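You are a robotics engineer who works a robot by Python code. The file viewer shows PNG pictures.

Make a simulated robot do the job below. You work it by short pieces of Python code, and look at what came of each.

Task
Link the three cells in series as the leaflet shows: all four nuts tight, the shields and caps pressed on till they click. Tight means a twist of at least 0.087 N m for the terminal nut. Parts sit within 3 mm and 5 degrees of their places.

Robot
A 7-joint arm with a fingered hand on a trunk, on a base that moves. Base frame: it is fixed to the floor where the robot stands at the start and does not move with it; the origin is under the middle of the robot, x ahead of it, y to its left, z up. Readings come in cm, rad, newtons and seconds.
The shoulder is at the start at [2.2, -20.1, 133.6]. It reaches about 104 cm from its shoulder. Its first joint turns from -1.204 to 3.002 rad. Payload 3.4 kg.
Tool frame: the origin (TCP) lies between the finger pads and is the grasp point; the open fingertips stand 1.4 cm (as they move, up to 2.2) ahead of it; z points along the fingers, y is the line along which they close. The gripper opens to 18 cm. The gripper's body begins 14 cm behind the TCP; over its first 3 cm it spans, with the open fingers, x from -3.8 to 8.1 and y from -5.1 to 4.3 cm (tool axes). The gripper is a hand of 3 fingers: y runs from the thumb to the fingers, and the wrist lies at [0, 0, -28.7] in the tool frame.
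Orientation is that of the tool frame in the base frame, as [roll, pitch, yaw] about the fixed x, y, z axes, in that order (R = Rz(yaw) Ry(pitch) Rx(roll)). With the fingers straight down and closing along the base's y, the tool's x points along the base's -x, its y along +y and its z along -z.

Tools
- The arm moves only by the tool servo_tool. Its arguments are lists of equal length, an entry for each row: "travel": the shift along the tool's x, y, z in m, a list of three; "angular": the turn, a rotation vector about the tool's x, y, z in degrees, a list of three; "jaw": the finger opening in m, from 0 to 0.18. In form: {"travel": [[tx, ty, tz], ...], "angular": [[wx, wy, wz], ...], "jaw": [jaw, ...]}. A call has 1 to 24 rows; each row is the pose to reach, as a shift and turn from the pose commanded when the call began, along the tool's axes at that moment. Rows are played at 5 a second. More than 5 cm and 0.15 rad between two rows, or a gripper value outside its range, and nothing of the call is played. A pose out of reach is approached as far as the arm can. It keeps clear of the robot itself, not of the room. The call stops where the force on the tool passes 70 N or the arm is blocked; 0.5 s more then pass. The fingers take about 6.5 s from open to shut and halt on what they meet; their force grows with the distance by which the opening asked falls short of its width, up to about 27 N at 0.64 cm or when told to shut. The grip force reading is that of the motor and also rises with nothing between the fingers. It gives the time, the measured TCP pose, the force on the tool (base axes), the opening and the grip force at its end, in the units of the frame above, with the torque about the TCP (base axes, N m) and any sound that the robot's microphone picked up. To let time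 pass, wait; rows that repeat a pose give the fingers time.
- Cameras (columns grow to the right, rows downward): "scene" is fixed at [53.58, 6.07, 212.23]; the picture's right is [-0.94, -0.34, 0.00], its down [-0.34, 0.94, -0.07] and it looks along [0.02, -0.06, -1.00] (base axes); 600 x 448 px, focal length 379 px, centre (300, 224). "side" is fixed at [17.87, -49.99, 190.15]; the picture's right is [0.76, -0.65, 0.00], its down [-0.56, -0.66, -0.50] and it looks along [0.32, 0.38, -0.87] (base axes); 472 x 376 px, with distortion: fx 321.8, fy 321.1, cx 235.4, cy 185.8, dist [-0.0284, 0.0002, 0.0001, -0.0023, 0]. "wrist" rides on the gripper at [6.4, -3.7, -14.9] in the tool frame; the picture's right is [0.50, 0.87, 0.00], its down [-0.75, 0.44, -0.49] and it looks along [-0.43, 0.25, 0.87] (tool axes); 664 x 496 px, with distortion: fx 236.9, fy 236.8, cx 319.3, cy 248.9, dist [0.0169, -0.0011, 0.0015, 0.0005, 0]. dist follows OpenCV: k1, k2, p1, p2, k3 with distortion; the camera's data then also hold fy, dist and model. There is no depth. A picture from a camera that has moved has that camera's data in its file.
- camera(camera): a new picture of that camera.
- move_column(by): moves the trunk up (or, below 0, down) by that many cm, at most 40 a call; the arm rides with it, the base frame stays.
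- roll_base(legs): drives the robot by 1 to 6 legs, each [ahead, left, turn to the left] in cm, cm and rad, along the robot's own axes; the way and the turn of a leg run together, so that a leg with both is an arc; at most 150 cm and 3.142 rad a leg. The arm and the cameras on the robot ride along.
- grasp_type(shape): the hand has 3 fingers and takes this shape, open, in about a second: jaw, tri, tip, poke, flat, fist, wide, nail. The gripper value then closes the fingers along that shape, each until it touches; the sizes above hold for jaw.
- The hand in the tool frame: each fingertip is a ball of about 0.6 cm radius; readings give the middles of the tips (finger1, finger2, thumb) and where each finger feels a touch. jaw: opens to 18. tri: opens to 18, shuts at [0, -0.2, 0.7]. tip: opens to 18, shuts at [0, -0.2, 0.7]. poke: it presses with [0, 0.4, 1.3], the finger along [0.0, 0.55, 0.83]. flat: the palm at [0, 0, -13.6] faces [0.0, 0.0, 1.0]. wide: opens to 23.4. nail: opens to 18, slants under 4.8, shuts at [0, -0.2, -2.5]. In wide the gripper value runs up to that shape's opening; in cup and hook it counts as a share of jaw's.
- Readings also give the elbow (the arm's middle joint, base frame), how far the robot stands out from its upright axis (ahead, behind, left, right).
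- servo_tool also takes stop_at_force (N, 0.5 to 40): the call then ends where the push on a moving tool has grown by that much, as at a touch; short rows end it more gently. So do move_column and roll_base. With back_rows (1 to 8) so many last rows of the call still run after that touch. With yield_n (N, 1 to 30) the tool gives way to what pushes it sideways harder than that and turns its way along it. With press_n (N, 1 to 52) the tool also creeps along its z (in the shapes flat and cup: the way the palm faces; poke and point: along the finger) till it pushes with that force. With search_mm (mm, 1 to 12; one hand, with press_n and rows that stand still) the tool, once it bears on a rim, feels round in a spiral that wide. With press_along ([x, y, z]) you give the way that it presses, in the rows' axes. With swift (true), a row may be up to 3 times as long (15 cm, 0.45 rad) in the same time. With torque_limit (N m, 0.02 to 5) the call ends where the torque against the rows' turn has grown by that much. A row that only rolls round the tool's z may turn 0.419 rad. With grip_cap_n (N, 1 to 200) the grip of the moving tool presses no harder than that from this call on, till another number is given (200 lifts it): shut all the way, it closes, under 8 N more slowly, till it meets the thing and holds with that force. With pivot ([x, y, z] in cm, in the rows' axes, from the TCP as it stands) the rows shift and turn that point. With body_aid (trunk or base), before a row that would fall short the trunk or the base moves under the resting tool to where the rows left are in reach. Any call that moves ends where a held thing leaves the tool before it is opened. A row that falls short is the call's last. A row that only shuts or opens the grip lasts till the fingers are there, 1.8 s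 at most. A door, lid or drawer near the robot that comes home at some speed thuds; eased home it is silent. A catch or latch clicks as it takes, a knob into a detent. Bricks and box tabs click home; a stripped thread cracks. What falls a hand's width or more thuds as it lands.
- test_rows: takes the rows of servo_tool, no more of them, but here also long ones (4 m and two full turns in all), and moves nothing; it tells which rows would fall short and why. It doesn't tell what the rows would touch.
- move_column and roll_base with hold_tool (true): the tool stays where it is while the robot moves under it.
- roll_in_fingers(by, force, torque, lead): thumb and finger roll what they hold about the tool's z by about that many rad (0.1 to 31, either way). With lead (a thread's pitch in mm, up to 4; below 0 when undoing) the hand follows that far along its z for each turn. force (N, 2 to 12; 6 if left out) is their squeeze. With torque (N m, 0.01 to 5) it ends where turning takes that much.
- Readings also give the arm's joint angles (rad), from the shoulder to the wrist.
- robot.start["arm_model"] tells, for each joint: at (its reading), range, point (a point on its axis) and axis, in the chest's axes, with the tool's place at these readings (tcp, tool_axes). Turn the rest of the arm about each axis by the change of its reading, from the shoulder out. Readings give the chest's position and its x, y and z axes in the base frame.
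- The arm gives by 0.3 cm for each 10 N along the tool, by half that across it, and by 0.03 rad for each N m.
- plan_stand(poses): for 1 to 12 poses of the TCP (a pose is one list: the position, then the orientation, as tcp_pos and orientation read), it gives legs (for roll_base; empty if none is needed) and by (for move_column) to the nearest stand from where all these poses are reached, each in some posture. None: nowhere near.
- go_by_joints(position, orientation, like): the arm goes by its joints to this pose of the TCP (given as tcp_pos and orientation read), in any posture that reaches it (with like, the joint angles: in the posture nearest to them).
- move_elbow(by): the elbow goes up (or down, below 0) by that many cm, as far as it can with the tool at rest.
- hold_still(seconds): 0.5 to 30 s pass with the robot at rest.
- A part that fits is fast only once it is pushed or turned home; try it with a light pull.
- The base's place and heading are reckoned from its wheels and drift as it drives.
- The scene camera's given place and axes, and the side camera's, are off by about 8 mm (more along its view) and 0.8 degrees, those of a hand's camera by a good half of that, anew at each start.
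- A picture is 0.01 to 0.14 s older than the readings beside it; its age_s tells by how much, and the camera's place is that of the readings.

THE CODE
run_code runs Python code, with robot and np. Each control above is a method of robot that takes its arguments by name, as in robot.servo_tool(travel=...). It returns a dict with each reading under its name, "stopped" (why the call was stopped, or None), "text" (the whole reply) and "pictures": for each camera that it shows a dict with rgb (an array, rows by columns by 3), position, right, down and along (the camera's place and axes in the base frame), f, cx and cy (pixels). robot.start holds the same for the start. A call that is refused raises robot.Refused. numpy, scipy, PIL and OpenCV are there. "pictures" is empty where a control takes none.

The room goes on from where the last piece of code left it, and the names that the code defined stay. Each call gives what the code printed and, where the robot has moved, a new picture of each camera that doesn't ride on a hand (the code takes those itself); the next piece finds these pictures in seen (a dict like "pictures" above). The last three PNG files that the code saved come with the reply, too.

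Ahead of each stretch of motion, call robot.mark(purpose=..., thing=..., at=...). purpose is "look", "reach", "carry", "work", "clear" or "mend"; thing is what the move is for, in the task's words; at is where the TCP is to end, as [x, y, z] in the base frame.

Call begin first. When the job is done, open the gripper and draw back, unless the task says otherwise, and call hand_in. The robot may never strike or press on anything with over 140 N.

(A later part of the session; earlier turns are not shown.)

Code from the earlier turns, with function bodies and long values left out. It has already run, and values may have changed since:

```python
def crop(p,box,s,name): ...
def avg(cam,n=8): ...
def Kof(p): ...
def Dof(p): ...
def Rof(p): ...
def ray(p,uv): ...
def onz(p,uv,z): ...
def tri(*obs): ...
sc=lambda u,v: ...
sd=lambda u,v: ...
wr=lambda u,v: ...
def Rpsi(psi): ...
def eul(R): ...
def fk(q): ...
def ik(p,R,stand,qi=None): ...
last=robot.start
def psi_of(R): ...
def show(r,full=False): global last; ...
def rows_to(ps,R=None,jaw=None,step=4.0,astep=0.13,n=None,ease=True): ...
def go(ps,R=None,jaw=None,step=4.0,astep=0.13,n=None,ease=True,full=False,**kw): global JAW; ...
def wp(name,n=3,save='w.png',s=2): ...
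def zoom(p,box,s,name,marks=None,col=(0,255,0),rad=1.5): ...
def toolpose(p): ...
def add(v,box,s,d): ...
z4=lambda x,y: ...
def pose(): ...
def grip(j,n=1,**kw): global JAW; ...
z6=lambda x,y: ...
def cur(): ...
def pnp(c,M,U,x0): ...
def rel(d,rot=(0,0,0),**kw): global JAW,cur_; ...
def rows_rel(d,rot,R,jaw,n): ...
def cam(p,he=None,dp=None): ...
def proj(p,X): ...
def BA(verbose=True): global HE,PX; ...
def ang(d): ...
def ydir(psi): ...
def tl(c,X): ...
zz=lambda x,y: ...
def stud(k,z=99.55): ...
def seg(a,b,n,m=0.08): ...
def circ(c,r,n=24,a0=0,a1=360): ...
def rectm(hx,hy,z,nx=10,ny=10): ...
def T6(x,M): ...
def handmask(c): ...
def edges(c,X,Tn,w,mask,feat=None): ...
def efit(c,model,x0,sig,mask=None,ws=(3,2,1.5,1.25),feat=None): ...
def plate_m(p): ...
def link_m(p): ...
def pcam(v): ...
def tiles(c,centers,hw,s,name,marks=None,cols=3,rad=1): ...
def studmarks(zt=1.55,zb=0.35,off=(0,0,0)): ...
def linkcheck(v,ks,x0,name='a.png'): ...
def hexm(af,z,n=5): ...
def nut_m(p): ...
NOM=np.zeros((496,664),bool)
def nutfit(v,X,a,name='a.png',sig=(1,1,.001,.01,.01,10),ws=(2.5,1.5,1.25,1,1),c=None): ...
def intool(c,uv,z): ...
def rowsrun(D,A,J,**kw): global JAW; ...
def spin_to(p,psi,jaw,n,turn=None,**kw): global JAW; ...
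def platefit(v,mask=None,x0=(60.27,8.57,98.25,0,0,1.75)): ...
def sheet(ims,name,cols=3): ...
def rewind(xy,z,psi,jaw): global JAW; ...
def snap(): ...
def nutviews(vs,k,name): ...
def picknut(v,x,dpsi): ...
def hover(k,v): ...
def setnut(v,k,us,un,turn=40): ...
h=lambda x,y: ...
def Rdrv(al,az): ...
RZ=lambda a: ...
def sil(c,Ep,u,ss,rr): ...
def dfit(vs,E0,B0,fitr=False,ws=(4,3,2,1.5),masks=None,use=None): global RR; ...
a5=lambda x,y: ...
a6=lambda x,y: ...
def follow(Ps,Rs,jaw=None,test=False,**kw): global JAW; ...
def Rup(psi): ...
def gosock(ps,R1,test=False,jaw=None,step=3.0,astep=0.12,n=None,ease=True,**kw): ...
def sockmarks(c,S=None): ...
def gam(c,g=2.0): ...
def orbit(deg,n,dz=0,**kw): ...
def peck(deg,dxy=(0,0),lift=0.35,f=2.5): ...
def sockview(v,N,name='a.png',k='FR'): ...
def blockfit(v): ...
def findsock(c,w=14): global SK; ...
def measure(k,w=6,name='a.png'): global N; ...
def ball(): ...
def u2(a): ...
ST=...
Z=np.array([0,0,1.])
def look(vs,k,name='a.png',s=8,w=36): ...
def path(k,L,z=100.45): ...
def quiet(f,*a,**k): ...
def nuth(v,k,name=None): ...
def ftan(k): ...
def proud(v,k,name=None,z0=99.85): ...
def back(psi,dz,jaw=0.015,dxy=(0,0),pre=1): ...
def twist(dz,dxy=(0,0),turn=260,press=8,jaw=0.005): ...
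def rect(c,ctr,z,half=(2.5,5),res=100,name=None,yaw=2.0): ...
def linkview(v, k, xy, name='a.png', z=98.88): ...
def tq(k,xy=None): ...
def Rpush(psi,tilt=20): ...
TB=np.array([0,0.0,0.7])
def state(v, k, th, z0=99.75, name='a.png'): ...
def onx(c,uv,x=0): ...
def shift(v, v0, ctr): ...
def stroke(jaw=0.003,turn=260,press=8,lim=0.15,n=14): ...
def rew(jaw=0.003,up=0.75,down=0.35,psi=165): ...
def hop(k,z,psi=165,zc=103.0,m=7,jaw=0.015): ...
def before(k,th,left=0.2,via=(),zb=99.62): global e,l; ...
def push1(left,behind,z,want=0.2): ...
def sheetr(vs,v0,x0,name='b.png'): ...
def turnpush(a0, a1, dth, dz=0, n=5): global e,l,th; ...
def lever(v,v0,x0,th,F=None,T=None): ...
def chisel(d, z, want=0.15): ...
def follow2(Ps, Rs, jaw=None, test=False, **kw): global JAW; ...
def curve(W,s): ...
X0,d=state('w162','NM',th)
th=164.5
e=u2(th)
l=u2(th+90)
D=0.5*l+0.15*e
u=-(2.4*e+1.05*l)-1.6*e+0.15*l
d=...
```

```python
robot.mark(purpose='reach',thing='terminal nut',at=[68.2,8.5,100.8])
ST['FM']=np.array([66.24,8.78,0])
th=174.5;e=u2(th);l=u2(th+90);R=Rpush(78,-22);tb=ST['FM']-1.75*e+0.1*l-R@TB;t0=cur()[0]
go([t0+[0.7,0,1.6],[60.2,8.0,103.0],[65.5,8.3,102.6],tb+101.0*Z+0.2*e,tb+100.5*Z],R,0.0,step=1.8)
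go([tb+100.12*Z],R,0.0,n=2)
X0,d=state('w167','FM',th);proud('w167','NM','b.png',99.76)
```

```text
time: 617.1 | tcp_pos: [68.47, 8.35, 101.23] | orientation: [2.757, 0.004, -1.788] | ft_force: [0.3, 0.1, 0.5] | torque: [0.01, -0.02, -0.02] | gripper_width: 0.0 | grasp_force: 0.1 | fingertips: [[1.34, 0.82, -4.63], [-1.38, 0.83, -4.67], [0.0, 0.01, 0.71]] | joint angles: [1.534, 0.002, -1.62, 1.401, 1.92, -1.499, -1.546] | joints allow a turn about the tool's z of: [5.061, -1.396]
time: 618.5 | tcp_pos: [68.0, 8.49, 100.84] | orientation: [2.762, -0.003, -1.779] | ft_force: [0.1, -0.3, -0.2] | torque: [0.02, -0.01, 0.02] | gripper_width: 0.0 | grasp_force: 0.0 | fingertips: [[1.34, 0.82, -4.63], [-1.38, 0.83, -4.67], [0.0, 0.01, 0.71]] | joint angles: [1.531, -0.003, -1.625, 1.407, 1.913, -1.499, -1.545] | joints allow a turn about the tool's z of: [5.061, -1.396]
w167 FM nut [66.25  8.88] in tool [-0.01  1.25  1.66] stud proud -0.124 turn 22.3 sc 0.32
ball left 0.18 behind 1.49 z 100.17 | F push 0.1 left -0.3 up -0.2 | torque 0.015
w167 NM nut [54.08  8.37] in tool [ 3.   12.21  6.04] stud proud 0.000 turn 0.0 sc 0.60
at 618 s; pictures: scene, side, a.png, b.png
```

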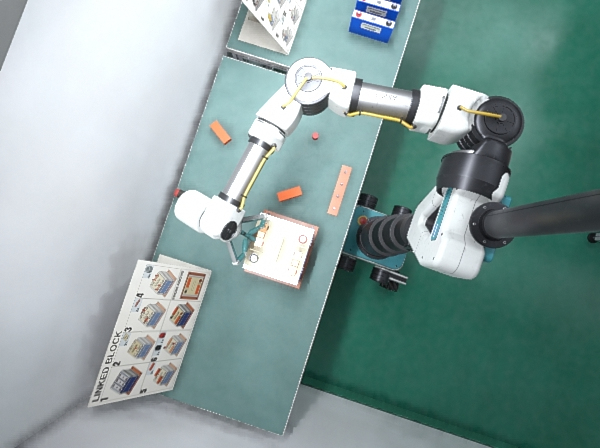

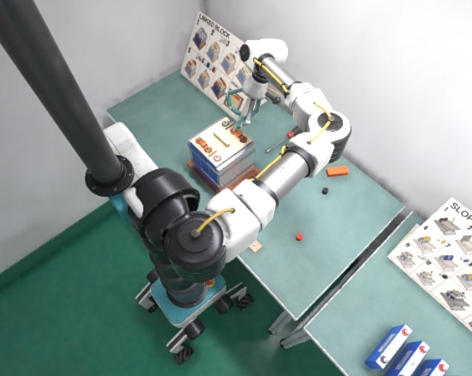

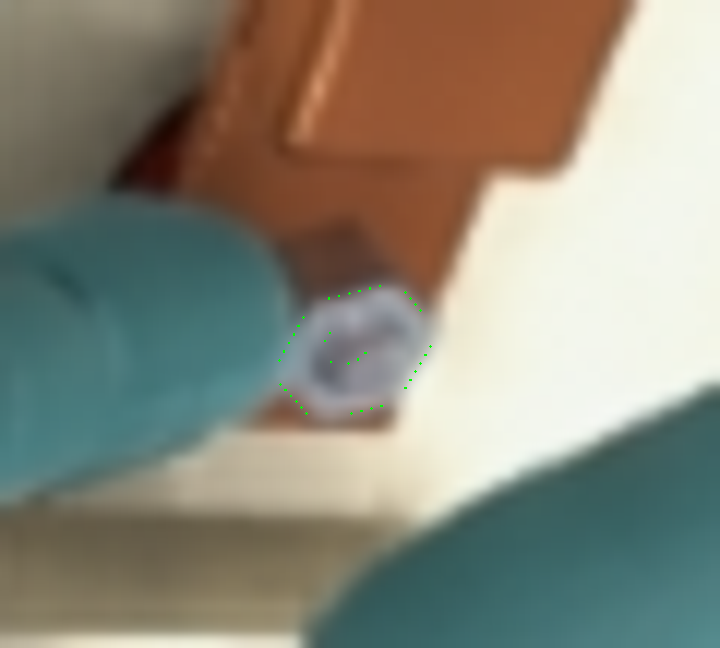

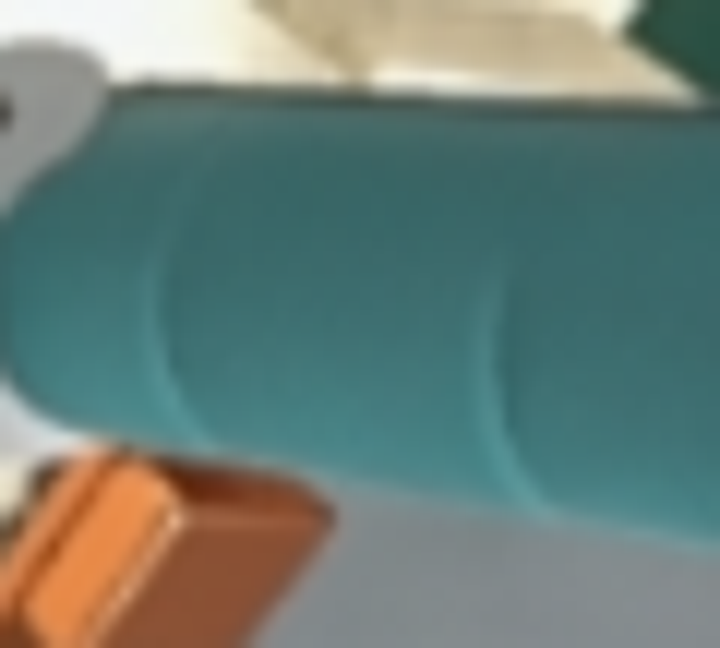

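```python
robot.mark(purpose='work',thing='terminal nut',at=[66.3,8.6,101.3])
th=171;e=u2(th);l=u2(th+90)
chisel(d,100.17,0.1)
D=1.85*e+0.08*l-0.2*Z
if last['ft_force'][2]>7:
    rowsrun([s*D for s in(0.25,0.5,0.78,1)],[0]*4,0.0)
wp('w168',4,save=None);lever('w168','w167',X0,th);sheetr(['w167','w168'],'w167',X0)
```

```text
time: 620.0 | tcp_pos: [66.91, 8.62, 101.01] | orientation: [2.768, 0.0, -1.78] | ft_force: [12.4, 0.3, 10.1] | torque: [0.01, -0.15, 0.01] | gripper_width: 0.0 | grasp_force: 0.1 | fingertips: [[1.34, 0.82, -4.63], [-1.38, 0.83, -4.67], [-0.03, -0.25, 0.84]] | touch: [-, -, [-0.05, -0.32, 1.33]] | joint angles: [1.532, 0.01, -1.621, 1.468, 1.901, -1.485, -1.499] | joints allow a turn about the tool's z of: [4.887, -1.396]
time: 621.4 | tcp_pos: [66.45, 8.61, 101.29] | orientation: [2.795, 0.006, -1.786] | ft_force: [31.7, -2.0, 20.6] | torque: [-0.05, -0.67, 0.04] | gripper_width: 0.0 | grasp_force: 0.0 | fingertips: [[1.34, 0.82, -4.63], [-1.38, 0.83, -4.67], [-0.1, -0.93, 0.99]] | touch: [-, -, [0.05, -1.0, 1.5]] | joint angles: [1.541, 0.023, -1.621, 1.531, 1.876, -1.466, -1.445] | joints allow a turn about the tool's z of: [4.887, -1.571]
w168 q 0.49 ball left 0.21 behind 0.56 dz 0.34 | push 31.6 left 3.0 up 20.6 | twist by lever 0.080, by sensor 0.099
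   contact left 0.25 behind 0.45 dz -0.17, twist by touch 0.091
at 621 s; pictures: scene, side, b.png
```

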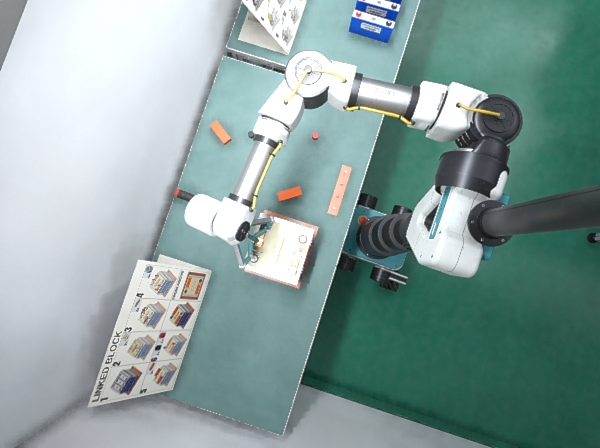

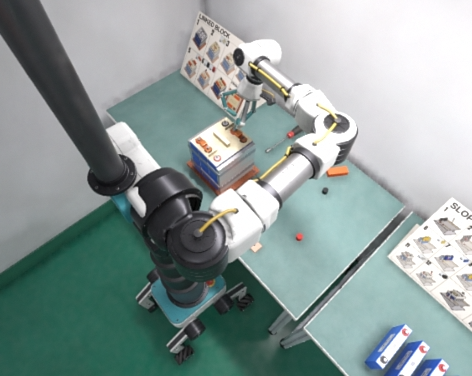

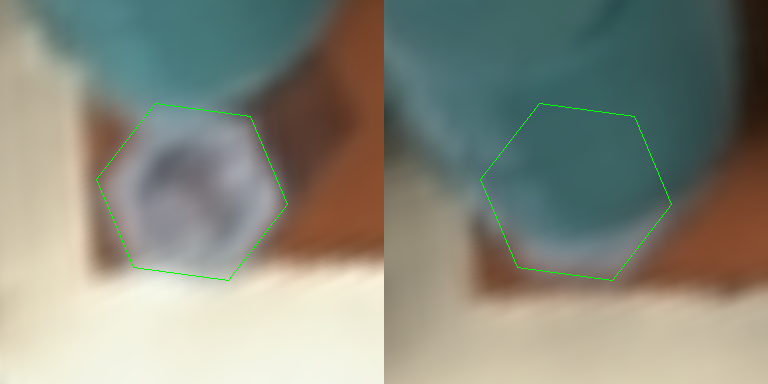

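```python
D=0.45*e+0.3*l-0.05*Z
rowsrun([s*D for s in(0.35,0.7,1)],[0]*3,0.0)
wp('w169',4,save=None);lever('w169','w167',X0,th)
```

```text
time: 622.5 | tcp_pos: [66.12, 8.54, 101.56] | orientation: [2.803, 0.013, -1.784] | ft_force: [36.7, 1.9, 20.0] | torque: [0.04, -0.83, 0.08] | gripper_width: 0.0 | grasp_force: 0.2 | fingertips: [[1.34, 0.82, -4.63], [-1.38, 0.83, -4.67], [0.0, -1.08, 0.94]] | touch: [-, -, [-0.09, -1.23, 1.55]] | joint angles: [1.545, 0.037, -1.62, 1.564, 1.866, -1.454, -1.428] | joints allow a turn about the tool's z of: [4.887, -1.571]
w169 q 0.44 ball left 0.32 behind 0.51 dz 0.52 | push 36.0 left 7.6 up 20.0 | twist by lever 0.153, by sensor 0.172
   contact left 0.22 behind 0.45 dz -0.11, twist by touch 0.113
at 623 s; pictures: scene, side
```

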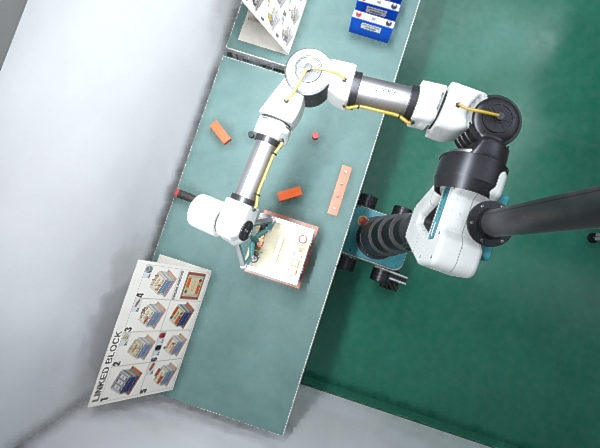

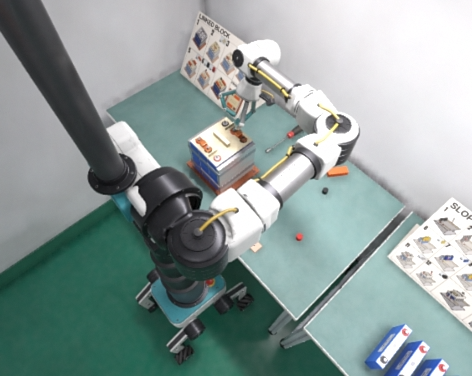

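```python
u=-(2.7*e+0.53*l)-1.9*e+0.15*l
rowsrun([s*u+z*Z-w*l for s,z,w in((0.15,0,0.15),(0.4,0,0.2),(0.65,0.15,0.15),(0.88,0.4,0.05),(1,0.8,0))],[0]*5,0.0)
robot.mark(purpose='reach',thing='terminal nut',at=[68.3,3.3,100.8])
th=166;e=u2(th);l=u2(th+90);R=Rpush(73,-22);tb=ST['FR']-1.75*e+0.1*l-R@TB;t0=cur()[0]
go([t0+[0.5,-2.4,0.3],tb+100.15*Z],R,0.0,n=6)
X0,d=state('w170','FR',th);proud('w170','FM','b.png',99.76)
```

```text
time: 624.0 | tcp_pos: [68.43, 8.25, 100.84] | orientation: [2.757, -0.004, -1.775] | ft_force: [0.2, -0.2, 0.3] | torque: [-0.01, -0.04, -0.02] | gripper_width: 0.0 | grasp_force: 0.1 | fingertips: [[1.34, 0.82, -4.63], [-1.38, 0.83, -4.67], [0.04, 0.31, 0.67]] | joint angles: [1.527, -0.007, -1.616, 1.391, 1.911, -1.513, -1.559] | joints allow a turn about the tool's z of: [5.061, -1.396]
time: 625.7 | tcp_pos: [68.4, 3.24, 100.8] | orientation: [2.759, 0.002, -1.863] | ft_force: [-0.5, -0.3, 0.1] | torque: [-0.02, 0.03, 0.01] | gripper_width: 0.0 | grasp_force: 0.1 | fingertips: [[1.34, 0.82, -4.63], [-1.38, 0.83, -4.67], [0.12, 0.0, 0.66]] | joint angles: [1.534, 0.154, -1.628, 1.562, 1.908, -1.461, -1.47] | joints allow a turn about the tool's z of: [4.887, -1.571]
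w170 FR nut [66.49  3.8 ] in tool [0.04 1.45 1.63] stud proud -0.038 turn 21.0 sc 0.23
ball left 0.16 behind 1.70 z 100.11 | F push -0.4 left -0.4 up 0.1 | torque 0.002
w170 FM nut [66.34  8.83] in tool [-4.73  2.92  2.23] stud proud -0.040 turn 42.7 sc 0.38
at 626 s; pictures: scene, side, a.png, b.png
```

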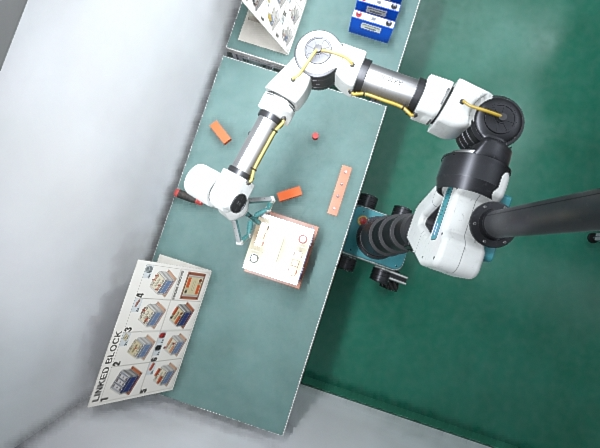

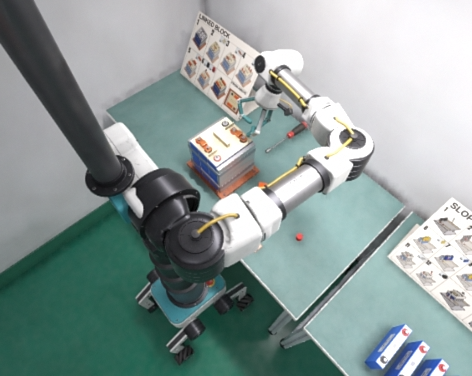

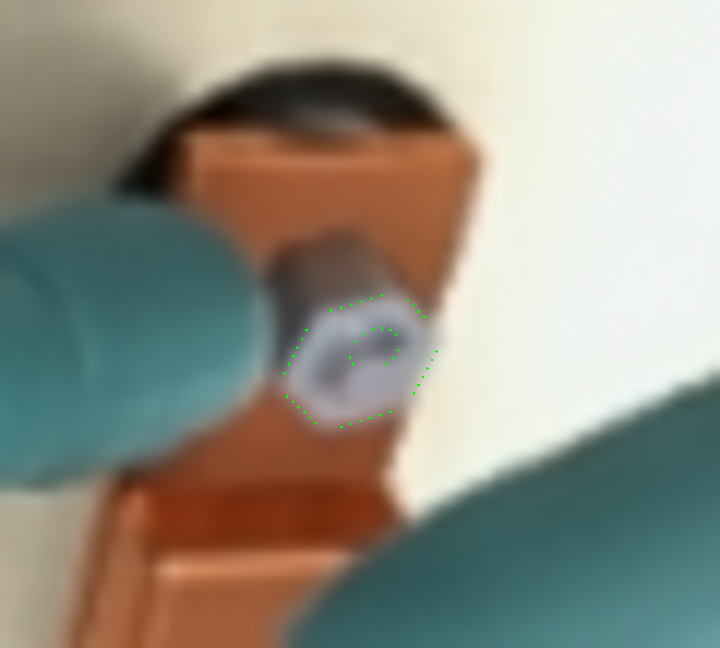

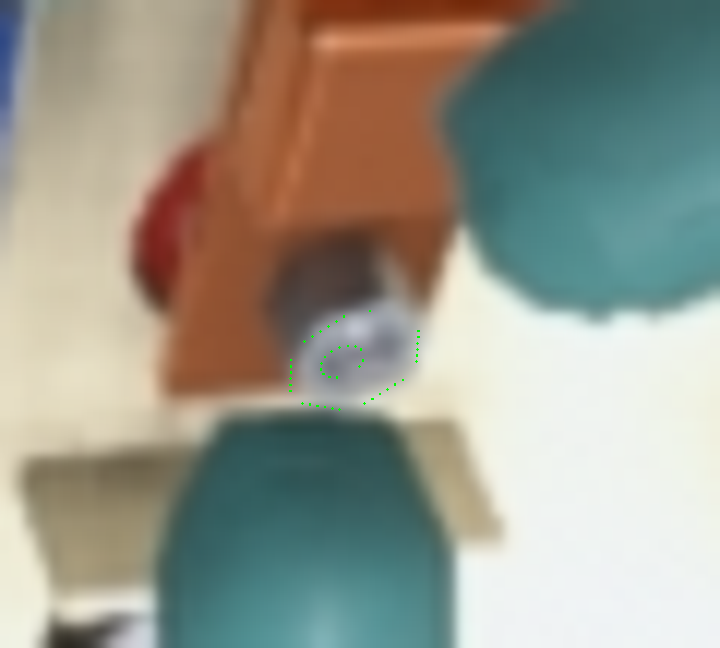

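```python
robot.mark(purpose='work',thing='terminal nut',at=[66.3,3.5,101.3])
chisel(d-0.12*l,100.11,0.1)
D=1.85*e+0.08*l-0.2*Z
if last['ft_force'][2]>7:
    rowsrun([s*D for s in(0.25,0.5,0.78,1)],[0]*4,0.0)
wp('w171',4,save=None);lever('w171','w170',X0,th)
F=np.array(last['ft_force'])
if F[2]>12:
    D=0.45*e+np.clip((7.5+F@l)/15,0,0.65)*l-0.05*Z;print(D@l)
    rowsrun([s*D for s in(0.35,0.7,1)],[0]*3,0.0)
    wp('w172',4,save=None);lever('w172','w170',X0,th)
```

```text
time: 627.2 | tcp_pos: [67.08, 3.62, 101.07] | orientation: [2.768, 0.006, -1.87] | ft_force: [11.9, -0.8, 11.2] | torque: [-0.01, -0.18, 0.01] | gripper_width: 0.0 | grasp_force: 0.0 | fingertips: [[1.34, 0.82, -4.63], [-1.38, 0.83, -4.67], [0.05, -0.26, 0.81]] | touch: [-, -, [-0.01, -0.46, 1.4]] | joint angles: [1.536, 0.166, -1.625, 1.625, 1.894, -1.443, -1.414] | joints allow a turn about the tool's z of: [4.887, -1.571]
time: 628.6 | tcp_pos: [66.56, 3.69, 101.44] | orientation: [2.793, 0.012, -1.877] | ft_force: [31.3, -5.6, 20.7] | torque: [-0.16, -0.62, 0.02] | gripper_width: 0.0 | grasp_force: 0.0 | fingertips: [[1.34, 0.82, -4.63], [-1.38, 0.83, -4.67], [0.0, -0.9, 0.98]] | touch: [-, -, [0.13, -1.01, 1.61]] | joint angles: [1.559, 0.171, -1.639, 1.679, 1.88, -1.415, -1.365] | joints allow a turn about the tool's z of: [4.887, -1.571]
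w171 q 0.88 ball left 0.11 behind 0.57 dz 0.42 | push 31.7 left 2.1 up 20.7 | twist by lever 0.045, by sensor 0.051
   contact left 0.22 behind 0.45 dz -0.22, twist by touch 0.081
0.3574333823250653
time: 629.6 | tcp_pos: [66.24, 3.8, 101.44] | orientation: [2.798, 0.017, -1.878] | ft_force: [36.2, -1.1, 19.3] | torque: [-0.09, -0.81, 0.01] | gripper_width: 0.0 | grasp_force: 0.0 | fingertips: [[1.34, 0.82, -4.63], [-1.38, 0.83, -4.67], [0.04, -1.15, 0.94]] | touch: [-, -, [-0.03, -1.21, 1.57]] | joint angles: [1.56, 0.18, -1.639, 1.702, 1.871, -1.405, -1.349] | joints allow a turn about the tool's z of: [4.887, -1.571]
w172 q 0.87 ball left 0.13 behind 0.62 dz 0.41 | push 35.4 left 7.7 up 19.3 | twist by lever 0.085, by sensor 0.037
   contact left 0.08 behind 0.47 dz -0.20, twist by touch 0.065
at 630 s; pictures: scene, side
```

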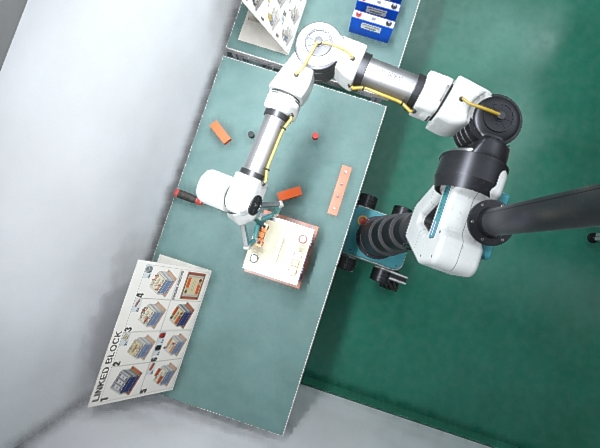

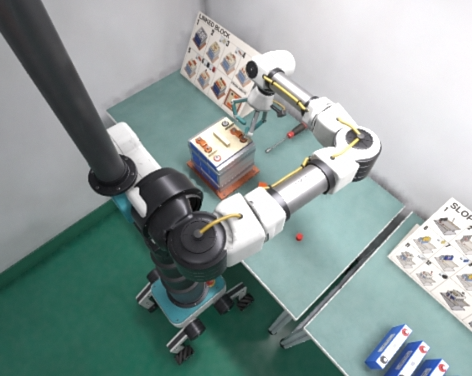

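```python
rowsrun([0.15*l+0.05*e,0.3*l+0.1*e],[0]*2,0.0)
wp('w173',4,save=None);lever('w173','w170',X0,th)
```

```text
time: 630.3 | tcp_pos: [66.26, 3.76, 101.42] | orientation: [2.8, 0.023, -1.878] | ft_force: [37.9, 2.2, 19.3] | torque: [0.03, -0.84, 0.05] | gripper_width: 0.0 | grasp_force: 0.0 | fingertips: [[1.34, 0.82, -4.63], [-1.38, 0.83, -4.67], [0.04, -1.15, 0.94]] | touch: [-, -, [-0.13, -1.24, 1.65]] | joint angles: [1.56, 0.19, -1.639, 1.716, 1.866, -1.4, -1.347] | joints allow a turn about the tool's z of: [4.887, -1.571]
w173 q 0.88 ball left 0.16 behind 0.65 dz 0.38 | push 36.2 left 11.3 up 19.3 | twist by lever 0.114, by sensor 0.087
   contact left 0.00 behind 0.50 dz -0.32, twist by touch 0.057
at 630 s; pictures: scene, side
```

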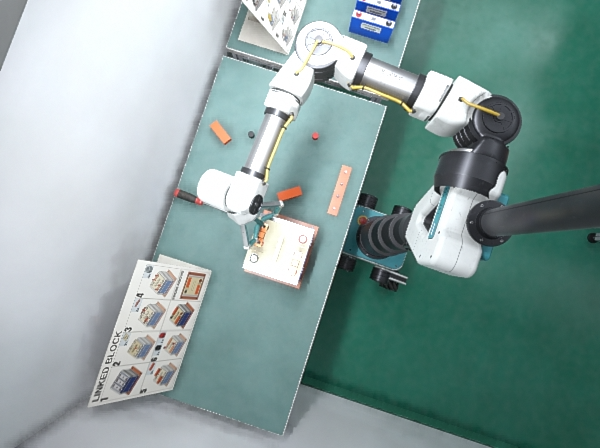

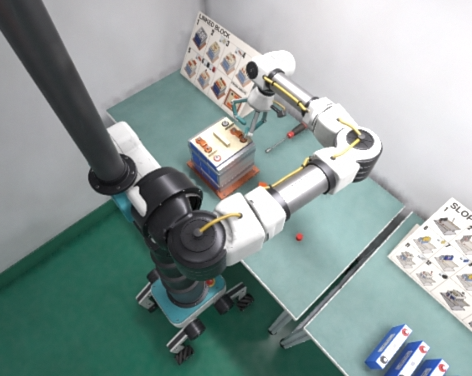

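```python
turnpush((2.8,0.89),(2.8,0.78),7,0.0,n=3)
wp('w174',4,save=None);lever('w174','w170',X0,th)
```

```text
time: 631.5 | tcp_pos: [66.23, 3.78, 101.4] | orientation: [2.807, 0.021, -1.998] | ft_force: [38.6, -3.1, 18.5] | torque: [-0.1, -0.84, 0.05] | gripper_width: 0.0 | grasp_force: 0.0 | fingertips: [[1.34, 0.82, -4.63], [-1.38, 0.83, -4.67], [-0.02, -0.95, 0.9]] | touch: [-, -, [0.05, -1.14, 1.54]] | joint angles: [1.562, 0.215, -1.644, 1.756, 1.843, -1.356, -1.215] | joints allow a turn about the tool's z of: [4.712, -1.745]
w174 q 0.83 ball left 0.11 behind 0.50 dz 0.46 | push 37.1 left 10.9 up 18.5 | twist by lever 0.096, by sensor 0.076
   contact left 0.14 behind 0.47 dz -0.21, twist by touch 0.105
at 631 s; pictures: scene, side
```

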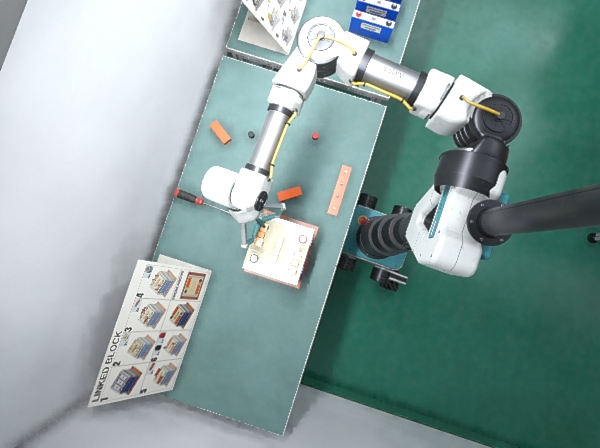

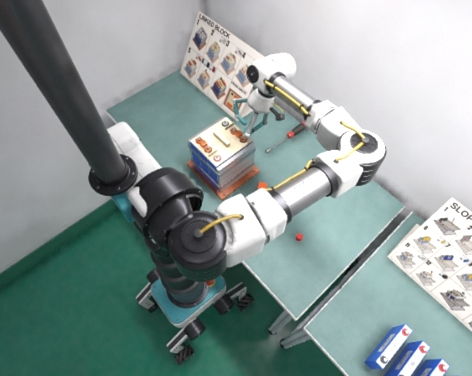

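```python
rowsrun([0.15*l,0.3*l],[0]*2,0.0)
wp('w175',4,save=None);lever('w175','w170',X0,th)
```

```text
time: 632.5 | tcp_pos: [66.12, 3.32, 101.44] | orientation: [2.804, 0.016, -2.001] | ft_force: [34.9, -8.1, 14.0] | torque: [-0.12, -0.78, -0.08] | gripper_width: 0.0 | grasp_force: 0.1 | fingertips: [[1.34, 0.82, -4.63], [-1.38, 0.83, -4.67], [-0.02, -0.95, 0.9]] | touch: [-, -, [-0.35, -1.18, 1.55]] | joint angles: [1.562, 0.222, -1.644, 1.765, 1.845, -1.36, -1.21] | joints allow a turn about the tool's z of: [4.712, -1.745]
w175 q 0.81 ball left 0.43 behind 0.51 dz 0.50 | push 35.5 left 4.9 up 14.0 | twist by lever 0.177, by sensor 0.061
   contact left 0.07 behind 0.53 dz -0.18, twist by touch 0.051
at 632 s; pictures: scene, side
```

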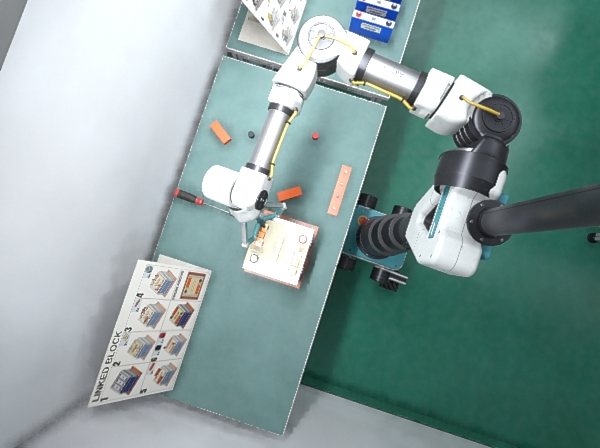

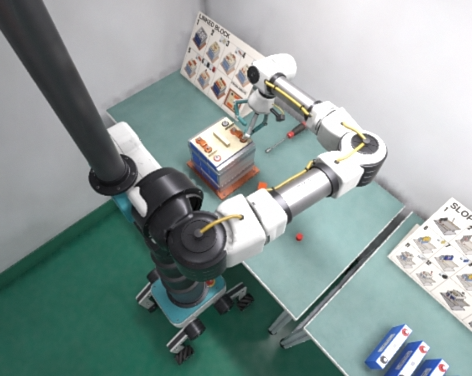

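```python
u=-(2.8*e+1.08*l)-1.85*e+0.35*l
rowsrun([s*u+z*Z-w*l for s,z,w in((0.15,0,0.15),(0.4,0,0.2),(0.65,0.15,0.15),(0.88,0.35,0.05),(1,0.55,0))],[0,0,0,3,7],0.0)
th=154;e=u2(th);l=u2(th+90)
X0,d=state('w176','FR',th);sheetr(['w176'],'w176',X0)
```

```text
time: 634.0 | tcp_pos: [68.51, 2.66, 100.74] | orientation: [2.764, -0.05, -2.103] | ft_force: [0.7, -0.7, -0.1] | torque: [-0.01, 0.0, -0.01] | gripper_width: 0.0 | grasp_force: 0.1 | fingertips: [[1.34, 0.82, -4.63], [-1.38, 0.83, -4.67], [0.04, -0.13, 0.84]] | joint angles: [1.553, 0.195, -1.655, 1.611, 1.916, -1.398, -1.23] | joints allow a turn about the tool's z of: [4.712, -1.745]
w176 FR nut [66.48  3.74] in tool [0.06 1.73 1.7 ] stud proud -0.065 turn 3.9 sc 0.27
ball left 0.13 behind 2.04 z 99.86 | F push 0.9 left -0.3 up -0.1 | torque -0.017
at 634 s; pictures: scene, side, a.png, b.png
```

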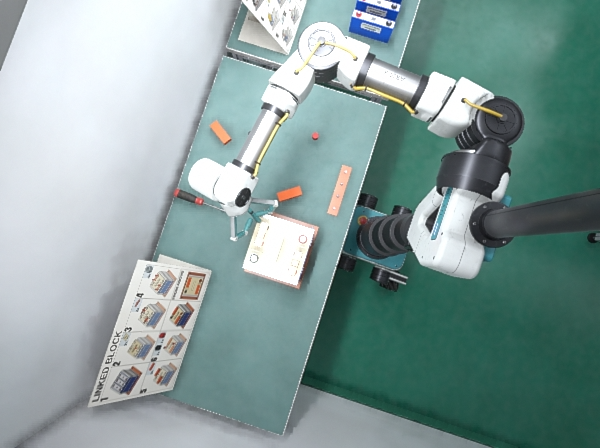

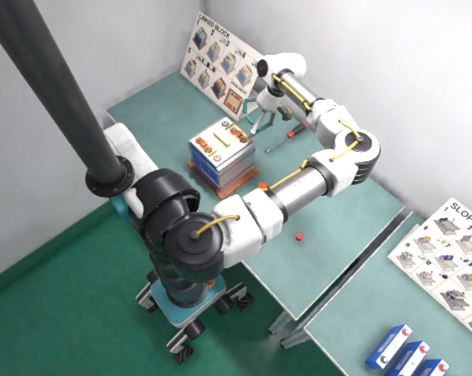

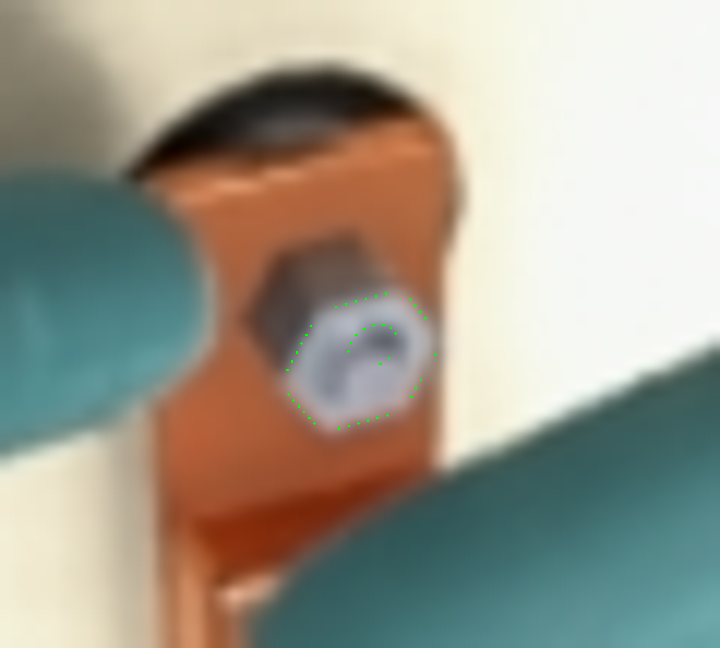

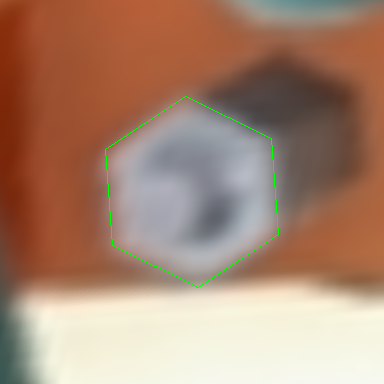

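```python
th=152;e=u2(th);l=u2(th+90)
chisel(d+0.05*e,100.02,0.2)
D=1.85*e+0.08*l-0.2*Z
if last['ft_force'][2]>7:
    rowsrun([s*D for s in(0.25,0.5,0.78,1)],[0]*4,0.0)
wp('w177',4,save=None);lever('w177','w176',X0,th)
F=np.array(last['ft_force'])
if F[2]>12:
    D=0.45*e+np.clip((8.5+F@l)/15,0,0.75)*l-0.05*Z;print(D@l)
    rowsrun([s*D for s in(0.35,0.7,1)],[0]*3,0.0)
    wp('w178',4,save=None);lever('w178','w176',X0,th)
```

```text
time: 635.5 | tcp_pos: [66.96, 3.28, 100.91] | orientation: [2.774, -0.045, -2.106] | ft_force: [10.7, -4.3, 10.3] | torque: [-0.07, -0.1, 0.0] | gripper_width: 0.0 | grasp_force: 0.1 | fingertips: [[1.34, 0.82, -4.63], [-1.38, 0.83, -4.67], [-0.03, -0.3, 0.81]] | touch: [-, -, [0.03, -0.31, 1.31]] | joint angles: [1.557, 0.194, -1.653, 1.67, 1.895, -1.377, -1.169] | joints allow a turn about the tool's z of: [4.712, -1.745]
time: 636.9 | tcp_pos: [66.42, 3.7, 101.46] | orientation: [2.801, -0.037, -2.112] | ft_force: [30.7, -13.6, 21.6] | torque: [-0.32, -0.66, 0.07] | gripper_width: 0.0 | grasp_force: 0.0 | fingertips: [[1.34, 0.82, -4.63], [-1.38, 0.83, -4.67], [0.01, -1.02, 0.93]] | touch: [-, -, [0.04, -1.15, 1.54]] | joint angles: [1.569, 0.187, -1.653, 1.71, 1.869, -1.368, -1.112] | joints allow a turn about the tool's z of: [4.712, -1.92]
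w177 q 0.86 ball left 0.20 behind 0.71 dz 0.48 | push 33.5 left 2.4 up 21.6 | twist by lever 0.078, by sensor 0.111
   contact left 0.26 behind 0.62 dz -0.14, twist by touch 0.100
0.40635401902363744
time: 637.8 | tcp_pos: [66.25, 3.69, 101.44] | orientation: [2.806, -0.033, -2.114] | ft_force: [36.9, -11.0, 22.2] | torque: [-0.29, -0.77, 0.05] | gripper_width: 0.0 | grasp_force: 0.0 | fingertips: [[1.34, 0.82, -4.63], [-1.38, 0.83, -4.67], [0.06, -1.18, 1.04]] | touch: [-, -, [0.03, -1.15, 1.47]] | joint angles: [1.571, 0.192, -1.655, 1.731, 1.857, -1.361, -1.096] | joints allow a turn about the tool's z of: [4.712, -1.92]
w178 q 0.85 ball left 0.21 behind 0.69 dz 0.25 | push 37.7 left 7.6 up 22.2 | twist by lever 0.119, by sensor 0.093
   contact left 0.25 behind 0.52 dz -0.14, twist by touch 0.133
at 638 s; pictures: scene, side
```

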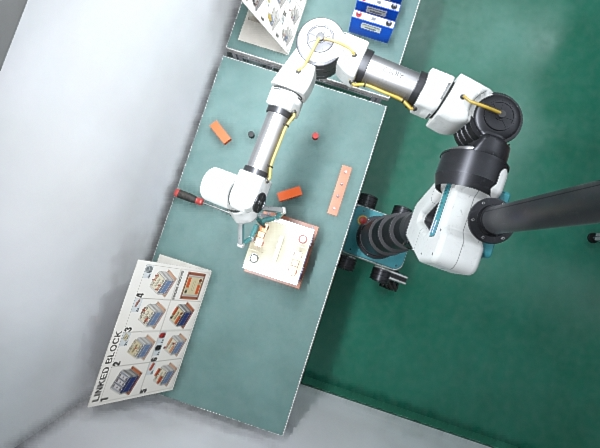

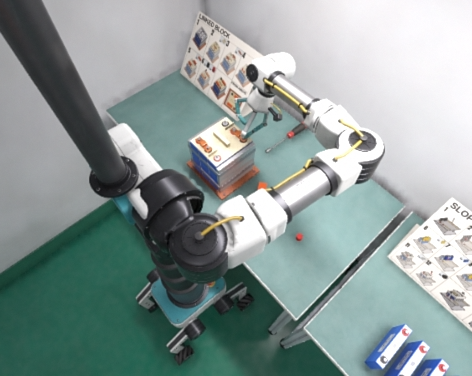

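```python
rowsrun([0.12*l,0.24*l],[0]*2,0.0)
wp('w179',4,save=None);lever('w179','w176',X0,th)
u=-(2.7*e+0.98*l)-1.85*e+0.3*l
if last['ft_force'][2]>5:
    rowsrun([s*u+z*Z-w*l for s,z,w in((0.15,0,0.15),(0.4,0,0.2),(0.65,0.15,0.15),(0.88,0.35,0.05),(1,0.55,0))],[0]*5,0.0)
    x,d=state('w180','FR',th)
```

```text
time: 638.6 | tcp_pos: [66.21, 3.65, 101.41] | orientation: [2.806, -0.028, -2.114] | ft_force: [38.6, -6.7, 18.2] | torque: [-0.19, -0.87, 0.08] | gripper_width: 0.0 | grasp_force: 0.1 | fingertips: [[1.34, 0.82, -4.63], [-1.38, 0.83, -4.67], [0.04, -1.13, 0.94]] | touch: [-, -, [-0.02, -1.16, 1.48]] | joint angles: [1.567, 0.197, -1.662, 1.738, 1.85, -1.349, -1.096] | joints allow a turn about the tool's z of: [4.712, -1.92]
w179 q 0.85 ball left 0.24 behind 0.68 dz 0.33 | push 37.2 left 12.2 up 18.2 | twist by lever 0.150, by sensor 0.131
   contact left 0.23 behind 0.53 dz -0.19, twist by touch 0.148
time: 640.2 | tcp_pos: [68.38, 2.63, 100.57] | orientation: [2.765, -0.05, -2.102] | ft_force: [0.9, 0.1, 0.3] | torque: [0.0, -0.01, 0.01] | gripper_width: 0.0 | grasp_force: 0.1 | fingertips: [[1.34, 0.82, -4.63], [-1.38, 0.83, -4.67], [-0.01, 0.11, 0.72]] | joint angles: [1.532, 0.201, -1.641, 1.621, 1.894, -1.403, -1.22] | joints allow a turn about the tool's z of: [4.712, -1.745]
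w180 FR nut [66.51  3.69] in tool [-0.11  1.64  1.51] stud proud -0.120 turn 1.0 sc 0.27
ball left 0.17 behind 1.71 z 99.93 | F push 0.7 left 0.5 up 0.3 | torque 0.022
at 640 s; pictures: scene, side, a.png
```

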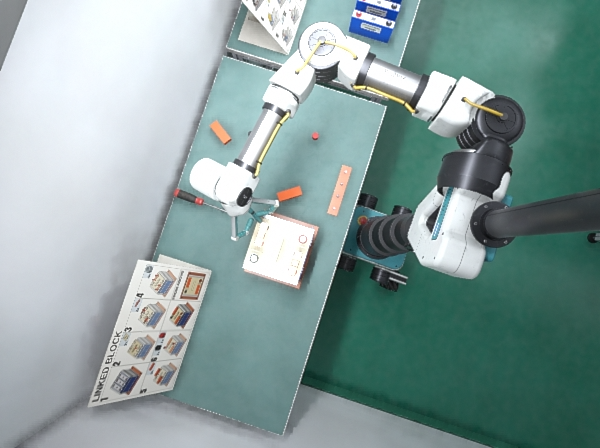

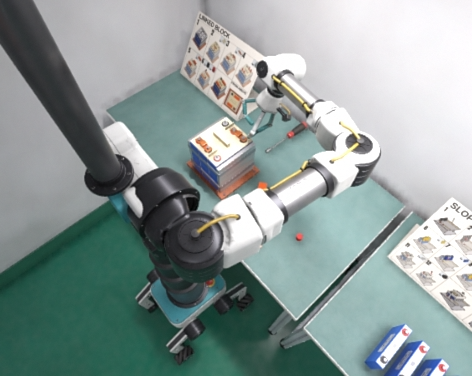

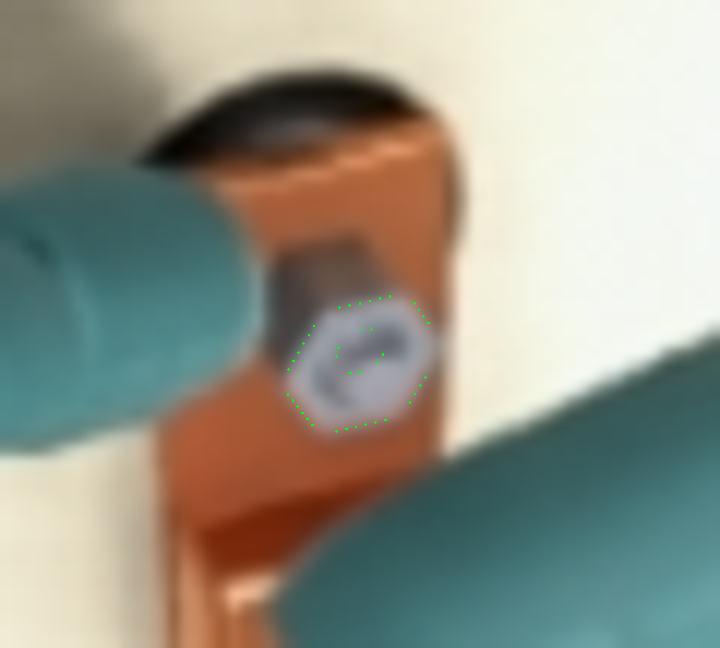

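```python
robot.mark(purpose='reach',thing='terminal nut',at=[55.9,13.0,100.8])
th=169;e=u2(th);l=u2(th+90);R=Rpush(74,-22);tb=ST['NL']-1.75*e+0.1*l-R@TB;t0=cur()[0]
go([t0+[-0.3,0.3,1.8],[65,5.6,103.2],[60,9.8,103.2],tb+101.6*Z-0.7*e,tb+100.7*Z],R,0.0,step=2.2)
go([tb+100.1*Z],R,0.0,n=2)
X0,d=state('w181','NL',th);proud('w181','FM','b.png',99.76)
```

```text
time: 643.0 | tcp_pos: [55.87, 13.08, 101.35] | orientation: [2.754, 0.002, -1.851] | ft_force: [0.4, -0.4, 0.4] | torque: [-0.02, -0.06, -0.02] | gripper_width: 0.0 | grasp_force: 0.1 | fingertips: [[1.34, 0.82, -4.63], [-1.38, 0.83, -4.67], [0.01, 0.01, 0.7]] | joint angles: [1.553, -0.023, -1.646, 1.735, 1.887, -1.333, -1.154] | joints allow a turn about the tool's z of: [4.712, -1.745]
time: 643.9 | tcp_pos: [55.99, 12.71, 100.71] | orientation: [2.754, 0.002, -1.851] | ft_force: [-0.3, 0.3, -0.6] | torque: [0.01, 0.0, -0.02] | gripper_width: 0.0 | grasp_force: 0.0 | fingertips: [[1.34, 0.82, -4.63], [-1.38, 0.83, -4.67], [0.01, 0.01, 0.7]] | joint angles: [1.545, -0.017, -1.653, 1.74, 1.876, -1.328, -1.155] | joints allow a turn about the tool's z of: [4.712, -1.745]
w181 NL nut [54.02 13.33] in tool [-0.    1.42  1.62] stud proud -0.045 turn 54.0 sc 0.40
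ball left 0.16 behind 1.64 z 100.06 | F push -0.4 left 0.2 up -0.6 | torque -0.016
w181 FM nut [66.3   8.73] in tool [  1.02 -10.68  -3.34] stud proud 0.175 turn 20.3 sc 0.38
at 644 s; pictures: scene, side, a.png, b.png
```

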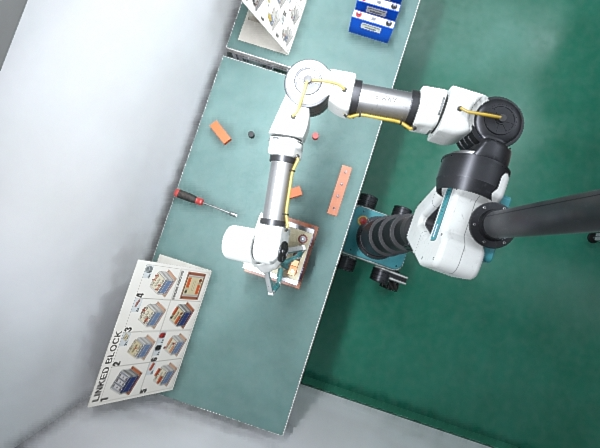

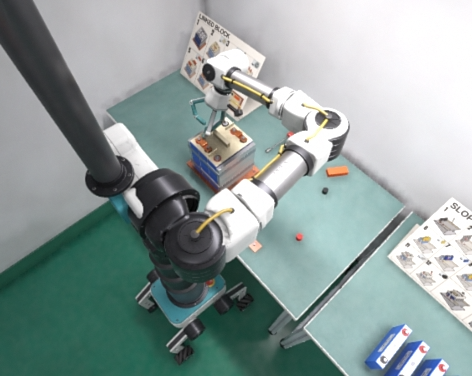

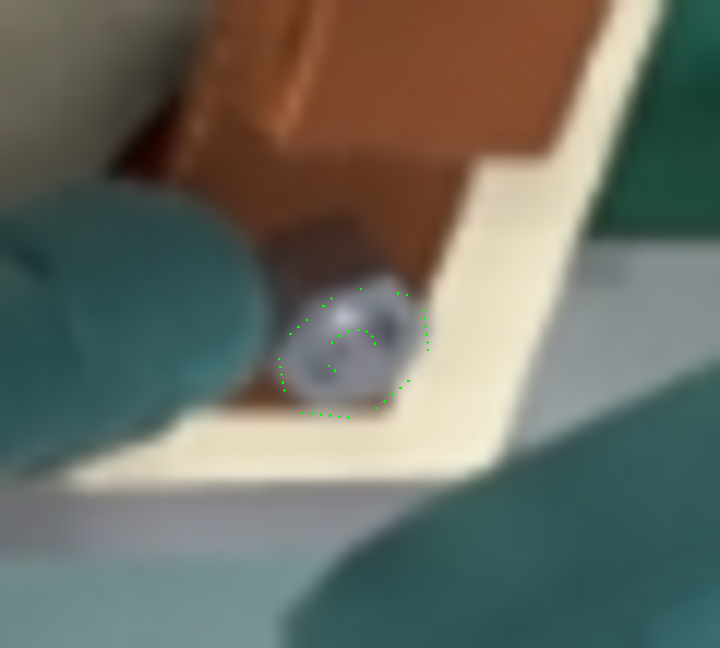

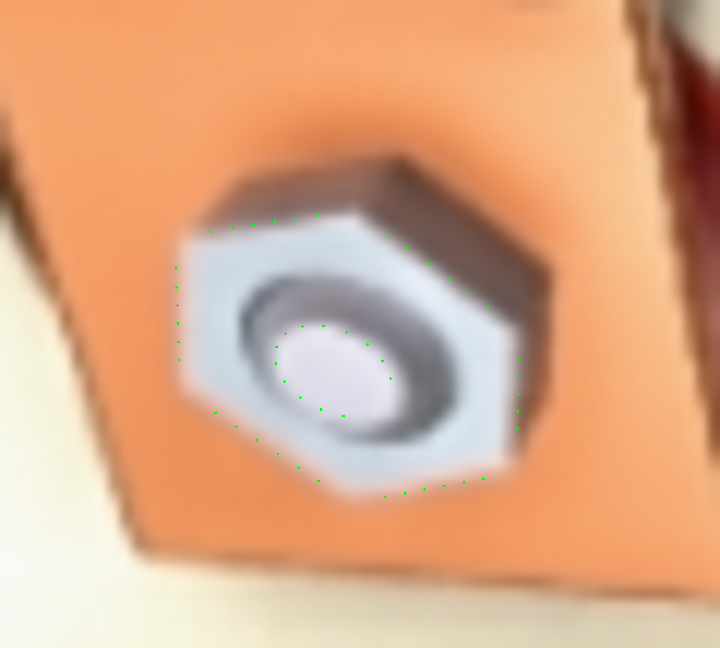

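```python
c=cam('w181');u=proj(c,X0[:3])[0];o=np.round([u[0]-30,u[1]-30]);g=onz(c,o+np.array([351,345])/12,99.75);print(g)
X0,m=efit(c,lambda p:hexm(1.03,0,6),[*g,0,0,20],[1,1,.0001,.001,.001,2],mask=NOM,ws=(1.25,1,1))
zoom(c,(u[0]-30,u[1]-30,u[0]+30,u[1]+24),12,'a.png',m,rad=1)
d=c['T']+c['RT']@TB-X0[:3];print(d@l,-d@e,d[2])
XF=np.array([66.25,8.88,99.75])
for v in('w168','w169'):
    print(v,[ (shift(v,'w167',XF+o_)[0].round(2),round(shift(v,'w167',XF+o_)[1],2)) for o_ in([0,0,0],[0.17,-5,0],[0,-2.5,0],[-0.17,5,0])])
```

```text
[54.069 13.255 99.75 ]
fit [54.038 13.294 99.75  -0.    -0.    20.531] n 28 med 0.17
0.11591124218307361 1.627160964769736 0.31111193384307967
w168 [(array([ 0.11, -0.09,  0.  ]), np.float64(0.49)), (array([ 0.05, -0.1 ,  0.  ]), np.float64(0.88)), (array([ 0.09, -0.14,  0.  ]), np.float64(0.56)), (array([ 0.07, -0.16,  0.  ]), np.float64(0.88))]
w169 [(array([ 0.06, -0.06,  0.  ]), np.float64(0.44)), (array([ 0.03, -0.11,  0.  ]), np.float64(0.88)), (array([ 0.06, -0.14,  0.  ]), np.float64(0.51)), (array([ 0.03, -0.11,  0.  ]), np.float64(0.87))]
at 644 s; pictures: a.png
```

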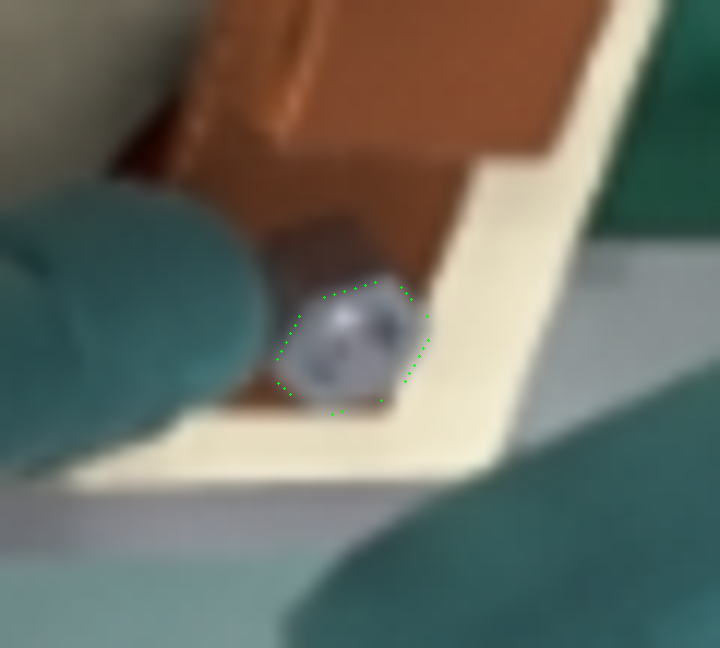

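```python
robot.mark(purpose='work',thing='terminal nut',at=[53.9,13.1,101.3])
th=168;e=u2(th);l=u2(th+90)
chisel(d,100.08,0.17)
D=1.85*e+0.08*l-0.2*Z
if last['ft_force'][2]>7:
    rowsrun([s*D for s in(0.25,0.5,0.78,1)],[0]*4,0.0)
wp('w182',4,save=None);lever('w182','w181',X0,th);print(shift('w182','w181',X0),shift('w182','w181',X0[:3]+[0.17,-5,0]))
F=np.array(last['ft_force'])
if F[2]>12:
    dl=np.clip((7.5+F@l)/15,0,0.75);D=0.4*e+dl*l-0.05*Z;print(dl)
    rowsrun([s*D for s in(0.35,0.7,1)],[0]*3,0.0)
    wp('w183',4,save=None);lever('w183','w181',X0,th);print(shift('w183','w181',X0),shift('w183','w181',X0[:3]+[0.17,-5,0]))
```

```text
time: 645.4 | tcp_pos: [54.6, 12.97, 100.98] | orientation: [2.763, 0.006, -1.856] | ft_force: [10.8, -2.9, 10.7] | torque: [-0.02, -0.13, 0.01] | gripper_width: 0.0 | grasp_force: 0.0 | fingertips: [[1.34, 0.82, -4.63], [-1.38, 0.83, -4.67], [0.04, -0.35, 0.8]] | touch: [-, -, [0.0, -0.37, 1.29]] | joint angles: [1.548, -0.021, -1.653, 1.785, 1.857, -1.312, -1.103] | joints allow a turn about the tool's z of: [4.712, -1.92]
time: 646.8 | tcp_pos: [54.14, 13.05, 101.38] | orientation: [2.79, 0.013, -1.863] | ft_force: [31.6, -5.1, 23.5] | torque: [-0.13, -0.64, 0.04] | gripper_width: 0.0 | grasp_force: 0.0 | fingertips: [[1.34, 0.82, -4.63], [-1.38, 0.83, -4.67], [0.08, -0.79, 0.98]] | touch: [-, -, [-0.03, -0.87, 1.52]] | joint angles: [1.56, -0.026, -1.653, 1.826, 1.827, -1.302, -1.047] | joints allow a turn about the tool's z of: [4.712, -1.92]
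w182 q 0.44 ball left 0.16 behind 0.51 dz 0.37 | push 32.0 left 1.6 up 23.5 | twist by lever 0.060, by sensor 0.089
   contact left 0.12 behind 0.41 dz -0.17, twist by touch 0.044
(array([-0.016, -0.044,  0.   ]), np.float64(0.4399228327678699)) (array([-0.068, -0.038,  0.   ]), np.float64(0.8397379720166451))
0.3945695555934133
time: 647.6 | tcp_pos: [53.86, 13.0, 101.43] | orientation: [2.795, 0.018, -1.865] | ft_force: [38.1, -0.8, 22.8] | torque: [0.0, -0.78, 0.01] | gripper_width: 0.0 | grasp_force: 0.0 | fingertips: [[1.34, 0.82, -4.63], [-1.38, 0.83, -4.67], [-0.01, -1.02, 1.07]] | touch: [-, -, [-0.1, -0.99, 1.57]] | joint angles: [1.562, -0.021, -1.655, 1.843, 1.815, -1.297, -1.033] | joints allow a turn about the tool's z of: [4.712, -1.92]
w183 q 0.47 ball left 0.20 behind 0.71 dz 0.30 | push 37.4 left 7.1 up 22.8 | twist by lever 0.111, by sensor 0.084
   contact left 0.08 behind 0.52 dz -0.16, twist by touch 0.066
(array([-0.267,  0.012,  0.   ]), np.float64(0.46836072824626435)) (array([-0.284,  0.009,  0.   ]), np.float64(0.8338907018466919))
at 648 s; pictures: scene, side
```

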